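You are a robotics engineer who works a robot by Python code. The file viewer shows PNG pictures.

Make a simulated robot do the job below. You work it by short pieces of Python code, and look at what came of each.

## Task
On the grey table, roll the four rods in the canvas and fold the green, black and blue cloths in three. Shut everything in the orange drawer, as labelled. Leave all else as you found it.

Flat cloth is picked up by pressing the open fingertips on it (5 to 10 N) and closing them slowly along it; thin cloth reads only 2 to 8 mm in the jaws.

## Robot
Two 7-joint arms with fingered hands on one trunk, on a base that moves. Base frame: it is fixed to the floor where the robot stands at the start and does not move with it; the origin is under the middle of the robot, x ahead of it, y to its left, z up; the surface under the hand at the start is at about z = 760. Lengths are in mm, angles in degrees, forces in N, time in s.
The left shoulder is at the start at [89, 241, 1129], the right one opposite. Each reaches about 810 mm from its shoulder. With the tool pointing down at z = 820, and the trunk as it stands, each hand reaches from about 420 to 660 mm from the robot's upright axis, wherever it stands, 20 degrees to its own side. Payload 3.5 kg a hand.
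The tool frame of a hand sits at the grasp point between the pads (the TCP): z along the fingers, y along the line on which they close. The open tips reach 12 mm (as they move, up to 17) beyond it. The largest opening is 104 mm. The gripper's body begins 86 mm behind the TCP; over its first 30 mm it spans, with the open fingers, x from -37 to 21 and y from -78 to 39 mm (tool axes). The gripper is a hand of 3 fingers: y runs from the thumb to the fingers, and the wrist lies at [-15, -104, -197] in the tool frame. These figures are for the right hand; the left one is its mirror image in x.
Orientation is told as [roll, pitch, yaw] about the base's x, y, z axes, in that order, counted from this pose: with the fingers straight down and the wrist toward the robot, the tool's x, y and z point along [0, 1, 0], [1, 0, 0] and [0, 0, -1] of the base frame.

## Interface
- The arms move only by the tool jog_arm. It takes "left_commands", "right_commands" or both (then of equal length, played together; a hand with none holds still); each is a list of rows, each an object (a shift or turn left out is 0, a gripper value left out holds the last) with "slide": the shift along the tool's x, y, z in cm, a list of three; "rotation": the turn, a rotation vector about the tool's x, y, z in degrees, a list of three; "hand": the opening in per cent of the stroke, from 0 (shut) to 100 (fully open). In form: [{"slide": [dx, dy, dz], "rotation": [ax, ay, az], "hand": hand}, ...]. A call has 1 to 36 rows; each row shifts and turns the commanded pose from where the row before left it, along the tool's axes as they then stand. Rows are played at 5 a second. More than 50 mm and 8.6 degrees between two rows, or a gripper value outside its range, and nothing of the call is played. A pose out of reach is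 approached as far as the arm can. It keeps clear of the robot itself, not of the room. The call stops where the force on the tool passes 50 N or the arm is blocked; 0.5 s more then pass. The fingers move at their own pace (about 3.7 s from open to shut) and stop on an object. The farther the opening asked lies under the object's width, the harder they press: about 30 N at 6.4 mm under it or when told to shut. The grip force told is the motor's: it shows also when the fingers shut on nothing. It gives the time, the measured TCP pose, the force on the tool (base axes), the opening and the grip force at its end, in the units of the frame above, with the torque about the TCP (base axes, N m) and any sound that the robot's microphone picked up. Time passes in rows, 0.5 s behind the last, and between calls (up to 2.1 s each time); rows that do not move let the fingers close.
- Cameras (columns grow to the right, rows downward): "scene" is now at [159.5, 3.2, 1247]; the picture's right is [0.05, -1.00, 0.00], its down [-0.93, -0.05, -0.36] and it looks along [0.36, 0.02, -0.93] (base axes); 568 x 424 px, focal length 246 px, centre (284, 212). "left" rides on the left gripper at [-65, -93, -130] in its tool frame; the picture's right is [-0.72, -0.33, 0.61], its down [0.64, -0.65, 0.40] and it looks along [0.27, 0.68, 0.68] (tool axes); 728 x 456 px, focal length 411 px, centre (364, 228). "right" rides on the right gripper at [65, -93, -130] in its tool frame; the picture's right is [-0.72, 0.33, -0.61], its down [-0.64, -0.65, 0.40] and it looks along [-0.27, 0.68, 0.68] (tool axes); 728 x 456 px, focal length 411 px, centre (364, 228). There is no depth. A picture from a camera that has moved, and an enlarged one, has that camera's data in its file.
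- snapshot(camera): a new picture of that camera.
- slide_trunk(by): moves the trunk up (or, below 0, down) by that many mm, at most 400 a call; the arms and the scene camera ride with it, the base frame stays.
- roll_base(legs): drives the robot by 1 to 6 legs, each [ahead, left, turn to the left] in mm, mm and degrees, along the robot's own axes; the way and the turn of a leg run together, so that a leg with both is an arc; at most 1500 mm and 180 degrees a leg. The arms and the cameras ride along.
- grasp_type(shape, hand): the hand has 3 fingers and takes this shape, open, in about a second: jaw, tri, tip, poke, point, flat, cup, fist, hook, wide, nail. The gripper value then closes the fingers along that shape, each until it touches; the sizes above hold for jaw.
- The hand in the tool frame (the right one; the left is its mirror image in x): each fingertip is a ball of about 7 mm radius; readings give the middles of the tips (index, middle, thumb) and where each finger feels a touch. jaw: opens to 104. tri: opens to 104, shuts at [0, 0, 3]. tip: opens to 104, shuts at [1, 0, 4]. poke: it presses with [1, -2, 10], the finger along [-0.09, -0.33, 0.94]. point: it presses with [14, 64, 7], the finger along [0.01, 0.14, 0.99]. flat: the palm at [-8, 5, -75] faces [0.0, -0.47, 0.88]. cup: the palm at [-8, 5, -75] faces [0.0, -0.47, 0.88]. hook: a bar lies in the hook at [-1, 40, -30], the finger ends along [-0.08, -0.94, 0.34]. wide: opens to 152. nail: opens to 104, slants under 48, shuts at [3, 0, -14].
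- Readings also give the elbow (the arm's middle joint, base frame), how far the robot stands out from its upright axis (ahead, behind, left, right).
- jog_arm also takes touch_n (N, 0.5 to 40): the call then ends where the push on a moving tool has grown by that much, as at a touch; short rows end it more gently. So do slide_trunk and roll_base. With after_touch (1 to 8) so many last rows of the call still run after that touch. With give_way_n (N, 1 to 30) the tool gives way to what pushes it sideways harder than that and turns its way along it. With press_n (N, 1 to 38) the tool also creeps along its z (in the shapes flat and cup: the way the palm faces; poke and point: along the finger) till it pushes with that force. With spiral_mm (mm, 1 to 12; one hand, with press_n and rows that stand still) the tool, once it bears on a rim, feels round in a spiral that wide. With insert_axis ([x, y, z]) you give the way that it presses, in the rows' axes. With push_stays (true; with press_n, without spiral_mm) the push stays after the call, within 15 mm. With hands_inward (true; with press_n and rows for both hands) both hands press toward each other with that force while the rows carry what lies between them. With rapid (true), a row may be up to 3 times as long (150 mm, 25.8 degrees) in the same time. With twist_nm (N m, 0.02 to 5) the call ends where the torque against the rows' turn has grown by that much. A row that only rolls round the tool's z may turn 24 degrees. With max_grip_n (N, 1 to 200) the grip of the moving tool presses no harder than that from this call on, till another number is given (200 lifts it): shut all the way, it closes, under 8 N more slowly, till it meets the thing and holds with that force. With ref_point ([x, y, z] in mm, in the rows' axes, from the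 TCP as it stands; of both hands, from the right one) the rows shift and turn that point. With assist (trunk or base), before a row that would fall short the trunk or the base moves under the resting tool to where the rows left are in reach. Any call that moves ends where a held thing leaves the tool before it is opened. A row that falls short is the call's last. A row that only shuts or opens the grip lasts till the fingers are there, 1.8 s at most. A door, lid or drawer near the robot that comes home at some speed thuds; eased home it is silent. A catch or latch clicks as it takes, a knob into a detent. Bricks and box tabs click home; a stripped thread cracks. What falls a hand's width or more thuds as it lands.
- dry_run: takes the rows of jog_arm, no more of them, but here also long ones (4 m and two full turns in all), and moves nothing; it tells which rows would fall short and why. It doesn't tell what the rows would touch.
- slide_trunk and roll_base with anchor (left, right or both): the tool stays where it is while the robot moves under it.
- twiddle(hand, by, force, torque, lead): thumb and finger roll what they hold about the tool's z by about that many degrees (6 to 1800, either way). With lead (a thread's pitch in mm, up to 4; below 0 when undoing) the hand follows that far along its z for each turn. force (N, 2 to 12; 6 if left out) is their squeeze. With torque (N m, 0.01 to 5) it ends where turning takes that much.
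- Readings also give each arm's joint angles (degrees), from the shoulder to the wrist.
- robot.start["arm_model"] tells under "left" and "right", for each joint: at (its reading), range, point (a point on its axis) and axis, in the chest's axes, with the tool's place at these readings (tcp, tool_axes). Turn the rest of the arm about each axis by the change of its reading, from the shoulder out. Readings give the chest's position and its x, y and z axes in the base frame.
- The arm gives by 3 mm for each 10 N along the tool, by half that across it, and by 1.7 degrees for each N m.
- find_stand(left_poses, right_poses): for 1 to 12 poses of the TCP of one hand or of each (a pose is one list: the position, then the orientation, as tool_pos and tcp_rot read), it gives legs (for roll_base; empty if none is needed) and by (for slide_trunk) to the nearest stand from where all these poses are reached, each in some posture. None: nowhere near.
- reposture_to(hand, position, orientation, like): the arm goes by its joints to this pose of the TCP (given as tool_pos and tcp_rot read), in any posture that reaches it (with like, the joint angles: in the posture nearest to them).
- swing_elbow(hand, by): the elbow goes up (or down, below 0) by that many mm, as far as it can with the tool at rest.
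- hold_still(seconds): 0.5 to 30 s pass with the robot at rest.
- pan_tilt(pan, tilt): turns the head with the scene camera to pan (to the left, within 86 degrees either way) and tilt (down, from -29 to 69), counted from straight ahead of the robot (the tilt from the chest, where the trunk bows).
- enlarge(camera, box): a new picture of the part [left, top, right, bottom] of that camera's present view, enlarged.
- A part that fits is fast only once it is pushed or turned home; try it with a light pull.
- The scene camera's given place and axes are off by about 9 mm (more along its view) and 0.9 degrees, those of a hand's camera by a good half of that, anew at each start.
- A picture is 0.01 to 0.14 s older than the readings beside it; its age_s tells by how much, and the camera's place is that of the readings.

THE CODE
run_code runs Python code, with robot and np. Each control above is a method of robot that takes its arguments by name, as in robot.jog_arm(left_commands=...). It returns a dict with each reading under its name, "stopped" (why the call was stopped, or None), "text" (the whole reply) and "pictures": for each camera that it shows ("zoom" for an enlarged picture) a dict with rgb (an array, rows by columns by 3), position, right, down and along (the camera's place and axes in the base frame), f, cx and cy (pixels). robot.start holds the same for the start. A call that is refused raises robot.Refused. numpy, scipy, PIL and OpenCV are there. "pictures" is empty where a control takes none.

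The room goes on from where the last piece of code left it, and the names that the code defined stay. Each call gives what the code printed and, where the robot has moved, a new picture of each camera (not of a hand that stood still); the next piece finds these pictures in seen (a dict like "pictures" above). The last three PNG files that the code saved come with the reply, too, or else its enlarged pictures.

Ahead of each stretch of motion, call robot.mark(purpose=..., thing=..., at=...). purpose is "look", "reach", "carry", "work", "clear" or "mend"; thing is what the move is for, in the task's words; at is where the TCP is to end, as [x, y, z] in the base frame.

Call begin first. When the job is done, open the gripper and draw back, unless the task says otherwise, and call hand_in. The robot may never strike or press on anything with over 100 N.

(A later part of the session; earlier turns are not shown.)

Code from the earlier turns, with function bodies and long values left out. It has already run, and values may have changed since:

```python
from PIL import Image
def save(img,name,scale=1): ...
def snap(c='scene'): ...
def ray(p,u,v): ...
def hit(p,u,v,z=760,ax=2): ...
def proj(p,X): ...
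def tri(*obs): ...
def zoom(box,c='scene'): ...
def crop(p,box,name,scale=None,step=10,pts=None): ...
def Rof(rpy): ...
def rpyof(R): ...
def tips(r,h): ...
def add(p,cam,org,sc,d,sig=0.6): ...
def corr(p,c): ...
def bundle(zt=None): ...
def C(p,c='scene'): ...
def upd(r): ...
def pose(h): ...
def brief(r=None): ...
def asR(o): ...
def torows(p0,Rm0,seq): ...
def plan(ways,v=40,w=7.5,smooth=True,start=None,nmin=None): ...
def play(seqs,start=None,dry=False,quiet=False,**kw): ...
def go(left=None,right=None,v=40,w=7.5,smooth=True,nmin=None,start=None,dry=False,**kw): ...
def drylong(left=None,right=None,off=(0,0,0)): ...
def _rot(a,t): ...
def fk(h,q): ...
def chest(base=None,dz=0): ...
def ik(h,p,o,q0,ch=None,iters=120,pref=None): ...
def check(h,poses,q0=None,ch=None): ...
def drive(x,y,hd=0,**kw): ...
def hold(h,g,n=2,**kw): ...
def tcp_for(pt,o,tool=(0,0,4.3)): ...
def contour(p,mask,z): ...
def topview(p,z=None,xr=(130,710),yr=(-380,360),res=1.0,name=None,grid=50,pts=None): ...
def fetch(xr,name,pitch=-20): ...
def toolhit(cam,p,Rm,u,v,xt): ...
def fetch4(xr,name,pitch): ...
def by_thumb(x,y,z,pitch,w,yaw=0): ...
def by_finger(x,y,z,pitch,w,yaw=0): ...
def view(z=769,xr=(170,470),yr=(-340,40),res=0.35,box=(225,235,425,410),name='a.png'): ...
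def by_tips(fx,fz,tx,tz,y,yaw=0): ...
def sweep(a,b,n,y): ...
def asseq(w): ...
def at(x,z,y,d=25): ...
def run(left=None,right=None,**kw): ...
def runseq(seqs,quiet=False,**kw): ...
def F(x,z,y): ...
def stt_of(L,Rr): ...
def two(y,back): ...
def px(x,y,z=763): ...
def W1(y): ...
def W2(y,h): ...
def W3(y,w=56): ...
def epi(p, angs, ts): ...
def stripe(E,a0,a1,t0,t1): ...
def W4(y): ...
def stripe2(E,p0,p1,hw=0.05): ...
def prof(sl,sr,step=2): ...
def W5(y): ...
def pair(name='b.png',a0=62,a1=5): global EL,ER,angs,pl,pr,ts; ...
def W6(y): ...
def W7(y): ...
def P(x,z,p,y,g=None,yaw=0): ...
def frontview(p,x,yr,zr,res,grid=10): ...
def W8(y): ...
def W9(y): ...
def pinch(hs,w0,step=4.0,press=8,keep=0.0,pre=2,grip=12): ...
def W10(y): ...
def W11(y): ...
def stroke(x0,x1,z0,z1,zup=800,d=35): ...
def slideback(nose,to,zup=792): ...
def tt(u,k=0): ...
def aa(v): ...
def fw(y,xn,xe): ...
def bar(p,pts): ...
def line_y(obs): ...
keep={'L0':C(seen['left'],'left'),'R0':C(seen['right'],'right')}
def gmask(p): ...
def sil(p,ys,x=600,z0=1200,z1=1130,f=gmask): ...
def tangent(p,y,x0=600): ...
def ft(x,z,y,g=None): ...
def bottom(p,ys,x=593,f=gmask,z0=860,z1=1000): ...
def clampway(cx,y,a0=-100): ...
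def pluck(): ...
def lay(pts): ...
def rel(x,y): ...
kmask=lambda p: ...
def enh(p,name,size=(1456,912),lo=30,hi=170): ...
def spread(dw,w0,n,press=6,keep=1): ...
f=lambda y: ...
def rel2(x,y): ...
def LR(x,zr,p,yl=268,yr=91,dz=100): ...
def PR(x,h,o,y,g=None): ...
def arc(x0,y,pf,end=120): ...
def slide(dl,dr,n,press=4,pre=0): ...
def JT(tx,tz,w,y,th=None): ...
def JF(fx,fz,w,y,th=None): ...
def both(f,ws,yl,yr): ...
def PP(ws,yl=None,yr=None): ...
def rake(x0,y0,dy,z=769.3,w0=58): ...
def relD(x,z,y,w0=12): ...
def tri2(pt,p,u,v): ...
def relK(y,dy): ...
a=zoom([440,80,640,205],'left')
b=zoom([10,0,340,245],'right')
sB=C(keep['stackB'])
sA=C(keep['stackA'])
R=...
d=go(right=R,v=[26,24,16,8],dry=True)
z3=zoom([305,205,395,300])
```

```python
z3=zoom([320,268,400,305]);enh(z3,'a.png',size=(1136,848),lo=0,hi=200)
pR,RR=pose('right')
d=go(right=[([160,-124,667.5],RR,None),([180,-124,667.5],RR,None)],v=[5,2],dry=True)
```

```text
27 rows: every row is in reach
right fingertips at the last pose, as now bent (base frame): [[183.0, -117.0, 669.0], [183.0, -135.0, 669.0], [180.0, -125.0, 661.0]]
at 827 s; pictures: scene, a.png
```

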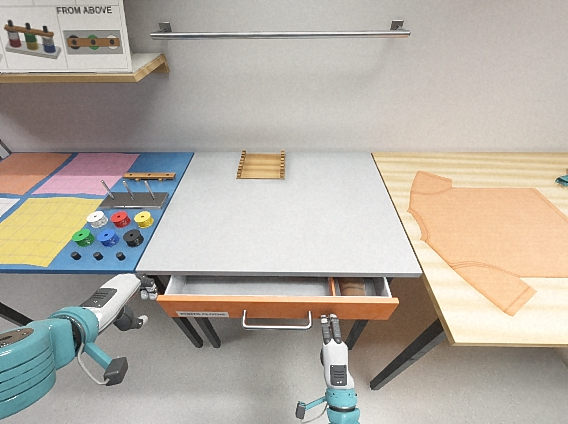

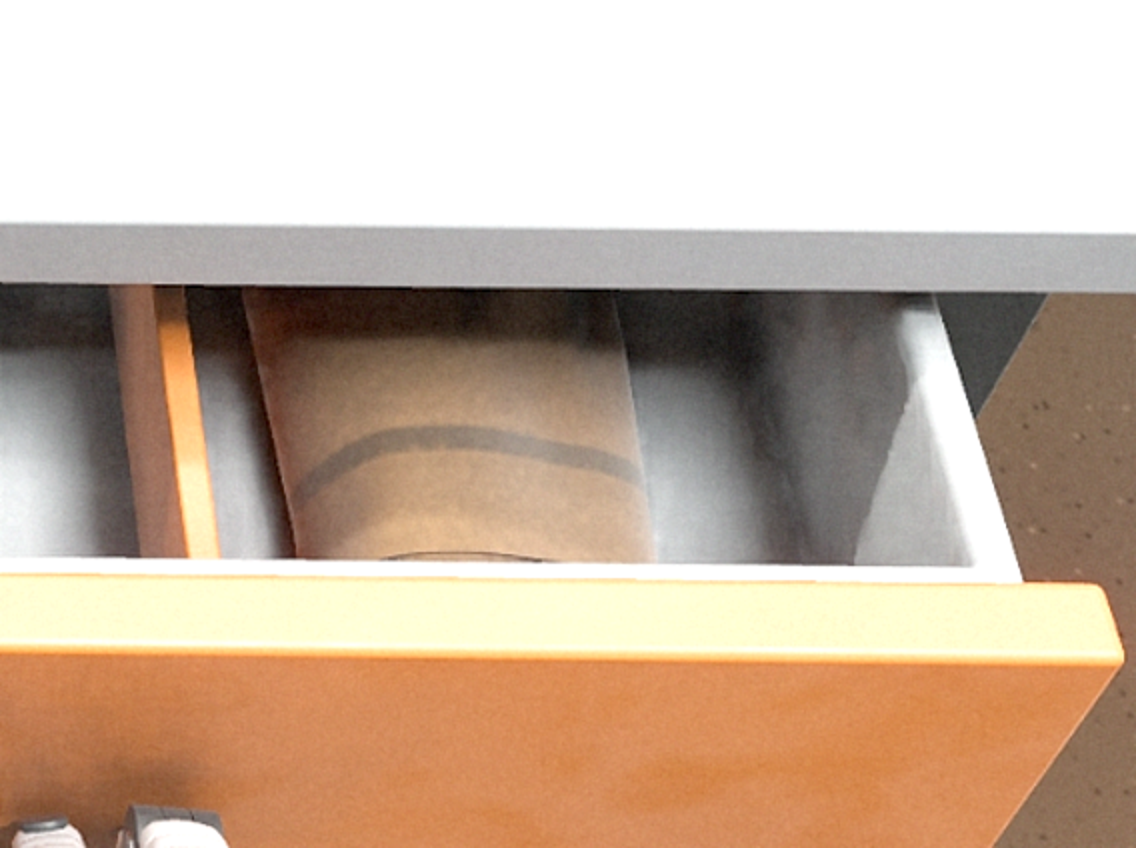

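```python
r=go(right=[([160,-124,667.5],RR,None),([182,-124,667.5],RR,None)],v=[5,2],touch_n=10)
print(r['text'])
```

```text
t 832.9 stopped None base [-368.8, -34.3, -0.0] trunk [-231.0, 523.0]
  left [40.3, 249.2, 813.7] [0.0, -12.1, -0.3] F [-0.2, 0.2, 0.2] w 30.4 g 0.0 q [45.5, 80.3, -73.4, 142.9, 2.0, -61.9, 85.9] el [-232.0, 497.0, 1074.0]
  right [180.6, -124.2, 668.1] [-0.6, -73.9, 0.7] F [-3.2, -0.9, -0.4] w 0.0 g 3.2 q [34.9, -4.9, -80.9, 18.2, -97.4, -84.4, 156.8] el [-155.0, -223.0, 863.0]
   > right_touch: [[2.9, 1.7, 8.0], -, -]
   > right joints allow a turn about the tool's z of: [0.0, -90.0]
t: 832.9
left_tool_pos: [40.3, 249.2, 813.7]
left_tcp_rot: [0.0, -12.1, -0.3]
left_ft_force: [-0.2, 0.2, 0.2]
left_wrist_torque: [-0.03, 0.01, -0.02]
left_width: 30.4
left_grip_force: 0.0
left_shape: jaw
left_fingertips: [[-6.0, 21.2, 4.0], [10.9, 21.6, 3.8], [-0.6, -22.8, 2.6]]
left_joint angles: [45.5, 80.3, -73.4, 142.9, 2.0, -61.9, 85.9]
left_elbow: [-232.0, 497.0, 1074.0]
right_tool_pos: [180.6, -124.2, 668.1]
right_tcp_rot: [-0.6, -73.9, 0.7]
right_ft_force: [-3.2, -0.9, -0.4]
right_wrist_torque: [-0.03, -0.09, 0.09]
right_width: 0.0
right_grip_force: 3.2
right_shape: jaw
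right_fingertips: [[7.4, 1.9, 3.4], [-11.2, 2.1, 3.6], [-0.8, -7.4, 1.9]]
right_touch: [[2.9, 1.7, 8.0], -, -]
right_joint angles: [34.9, -4.9, -80.9, 18.2, -97.4, -84.4, 156.8]
right_elbow: [-155.0, -223.0, 863.0]
right joints allow a turn about the tool's z of: [0.0, -90.0]
trunk travel left (down, up): [-231.0, 523.0]
robot x, y, heading: [-368.8, -34.3, -0.0]
stands out: [560.0, 240.0, 600.0, 300.0]
chest position: [-300.3, -36.8, 1137.2]
chest axes: [[0.982, 0.004, -0.189], [-0.0041, 1.0, -0.0001], [0.189, 0.0009, 0.982]]
head pan, tilt: [0.1, 45.0]
at 833 s; pictures: scene, right
```

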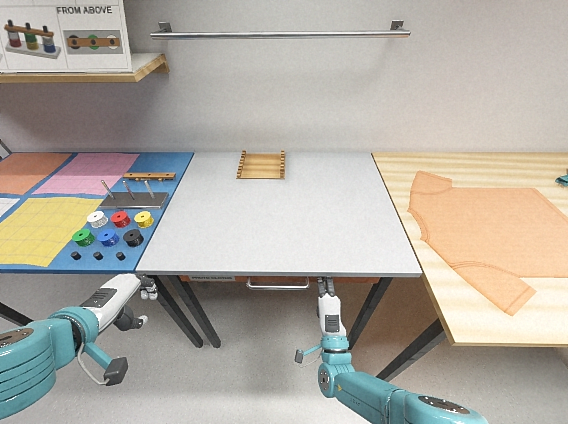

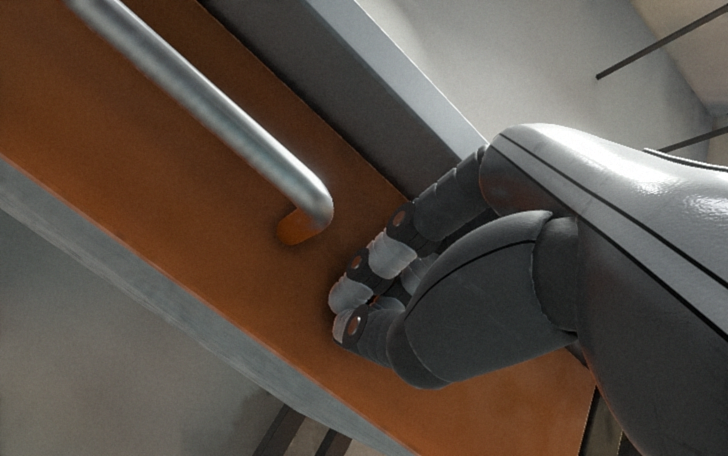

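```python
pR,RR=pose('right')
d=go(right=[(pR+[7,0,0],RR,None)],v=1.2,dry=True)
if 'every row is in reach' in d['text']:
    r=go(right=[(pR+[7,0,0],RR,None)],v=1.2,touch_n=6)
z3=zoom([180,255,410,310]);enh(z3,'a.png',size=(1136,848),lo=0,hi=220)
```

```text
6 rows: every row is in reach
right fingertips at the last pose, as now bent (base frame): [[192.0, -117.0, 669.0], [192.0, -135.0, 669.0], [189.0, -125.0, 661.0]]
t 834.6 stopped stopped in row 6 (right hand): the force on the tool changed by as much as was asked; the commanded pose now lies on the row's line, as far along as the tool got base [-368.8, -34.3, -0.0] trunk [-231.0, 523.0]
  left [40.2, 249.1, 813.9] [0.0, -12.2, -0.3] F [0.2, 0.5, 0.3] w 30.4 g 0.1 q [45.5, 80.4, -73.4, 142.9, 2.1, -61.9, 85.9] el [-232.0, 497.0, 1074.0]
  right [182.5, -123.7, 668.2] [-0.5, -74.0, 0.5] F [-4.7, -0.9, 0.9] w 0.0 g 3.4 q [36.2, -7.8, -87.8, 12.1, -90.5, -85.5, 159.8] el [-153.0, -207.0, 867.0]
   > right_touch: [[2.6, 1.6, 9.0], -, -]
   > right joints allow a turn about the tool's z of: [0.0, -280.0]
   > heard: thud
   > stopped in row 6 (right hand): the force on the tool changed by as much as was asked; the commanded pose now lies on the row's line, as far along as the tool got
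at 835 s; pictures: scene, a.png
```

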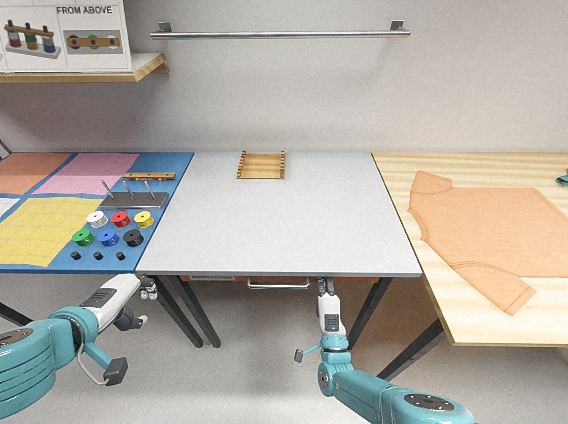

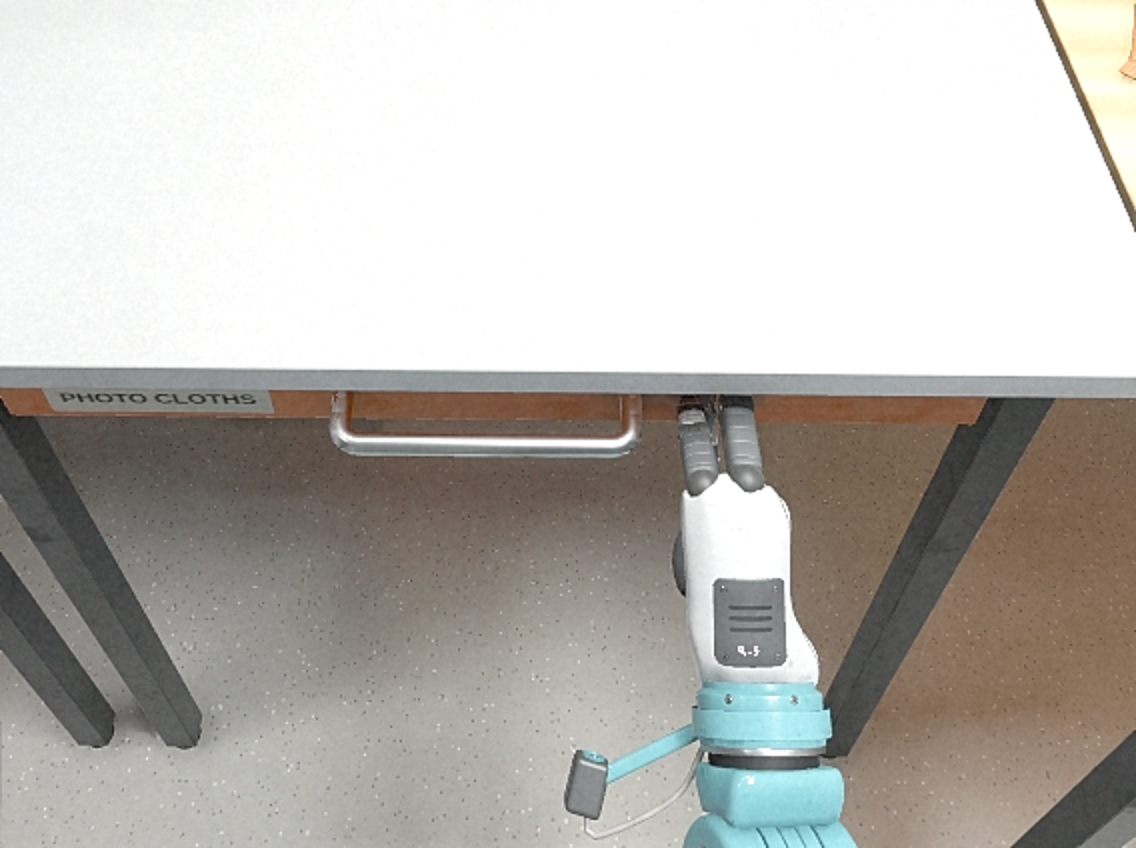

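```python
robot.mark(purpose='clear',thing='orange drawer',at=[60,-135,720])
pR,RR=pose('right');pL,RL=pose('left')
R=[(pR+[-25,0,0],RR,None),([100,-128,678],[0,-68,0],60),([65,-140,730],[0,-50,0],100)]
L=[(pL,RL,60),(pL+[0,-8,0],RL,100),(pL+[0,-20,0],RL,100)]
d=go(left=L,right=R,v=[9,14,14],nmin=[3,6,9],dry=True)
if 'every row is in reach' in d['text']:
    r=run(left=L,right=R,v=[9,14,14],nmin=[3,6,9])
zs=zoom([200,255,400,320]);p=C(zs);Image.fromarray(zs['rgb']).resize((1136,848),Image.BICUBIC).save('a.png')
ps=snap('scene');Image.fromarray(ps['rgb']).resize((1136,848),Image.BICUBIC).save('b.png')
print([np.round(proj(p,[x,0,681])*2) for x in (150,156,162)])
```

```text
18 rows: every row is in reach
left fingertips at the last pose, as now bent (base frame): [[62.0, 223.0, 814.0], [63.0, 240.0, 814.0], [18.0, 229.0, 806.0]]
right fingertips at the last pose, as now bent (base frame): [[69.0, -135.0, 730.0], [70.0, -152.0, 730.0], [63.0, -142.0, 723.0]]
t 838.6 stopped None base [-368.8, -34.3, -0.0] trunk [-231.0, 523.0]
  left [40.3, 229.4, 813.5] [0.0, -12.1, -0.3] F [0.0, 0.8, -0.4] w 100.3 g 0.0 q [45.6, 75.9, -73.3, 143.8, 1.9, -67.1, 84.9] el [-219.0, 490.0, 1055.0]
  right [66.4, -140.1, 730.5] [-0.3, -50.0, 0.3] F [0.2, -0.2, 0.2] w 97.1 g 0.1 q [25.2, 32.0, -83.2, 105.5, -71.3, -79.1, 103.6] el [-209.0, -413.0, 871.0]
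   > left joints allow a turn about the tool's z of: [40.0, 0.0]
   > right joints allow a turn about the tool's z of: [110.0, -290.0]
[array([436., 433.]), array([436., 421.]), array([437., 409.])]
at 839 s; pictures: scene, right, left, a.png, b.png
```

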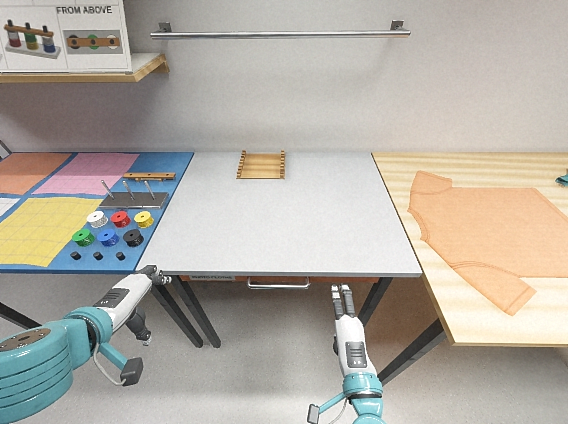

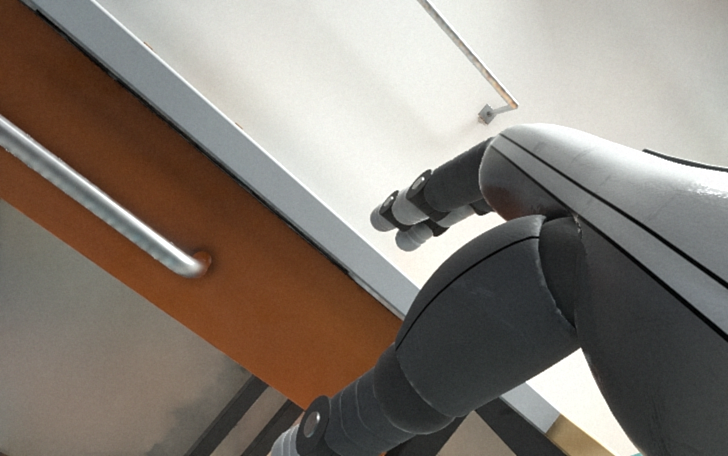

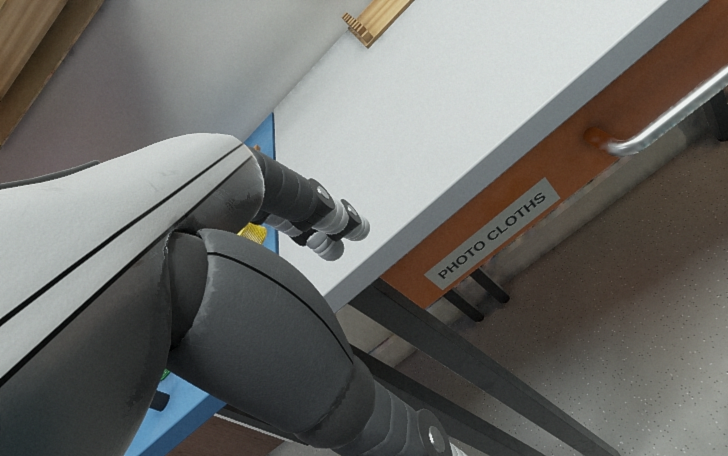

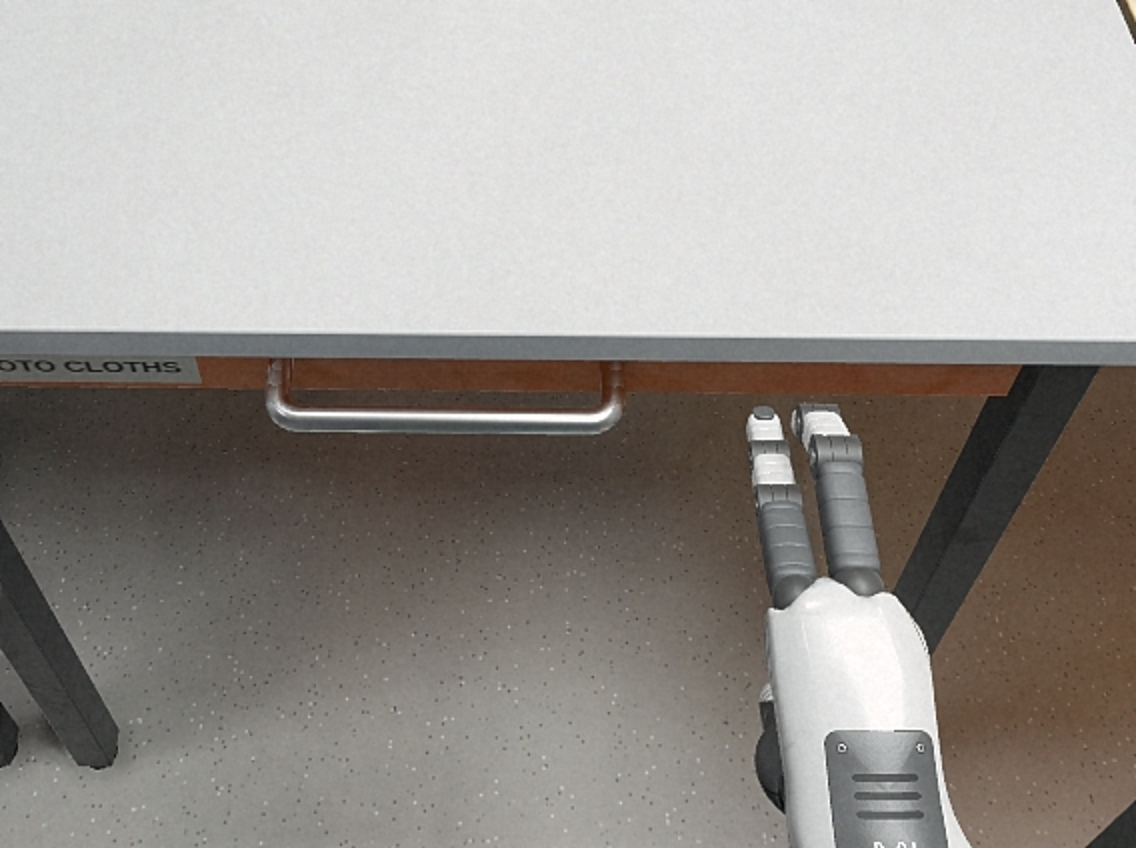

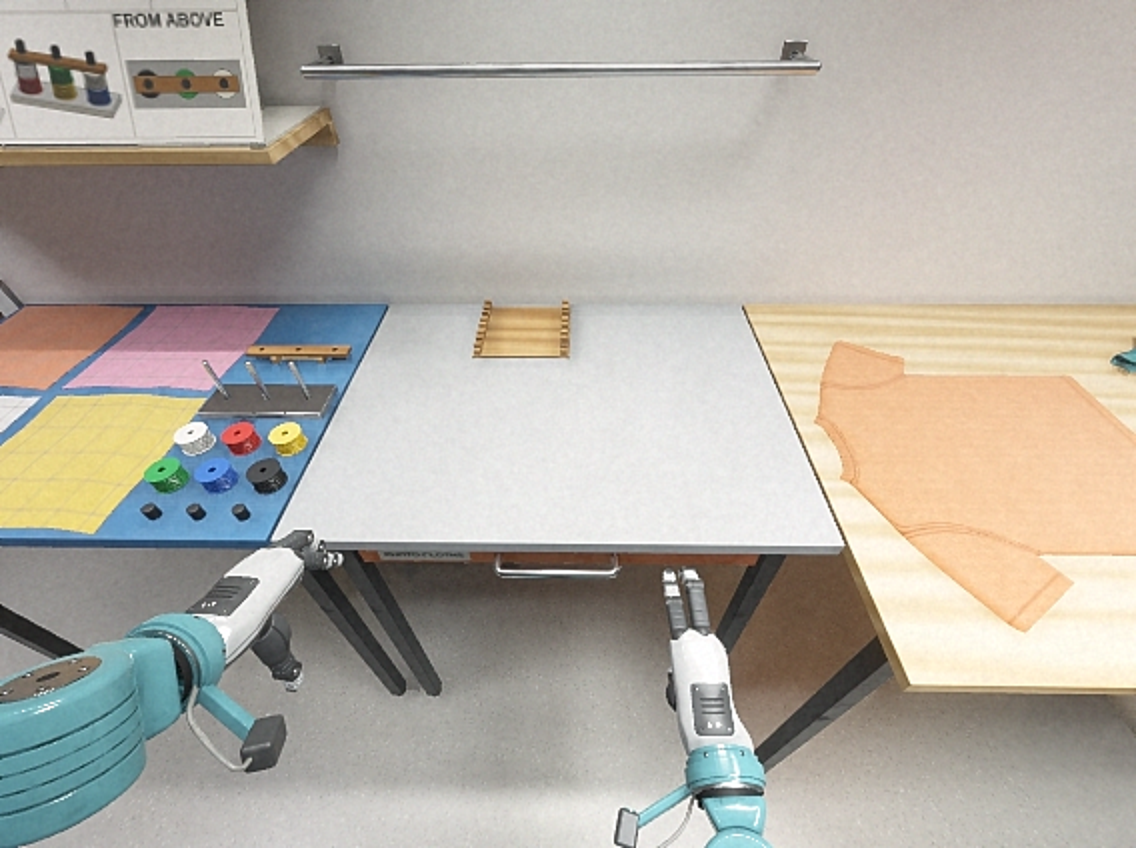

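Request:
hand_in()

```text
Handed in.
```

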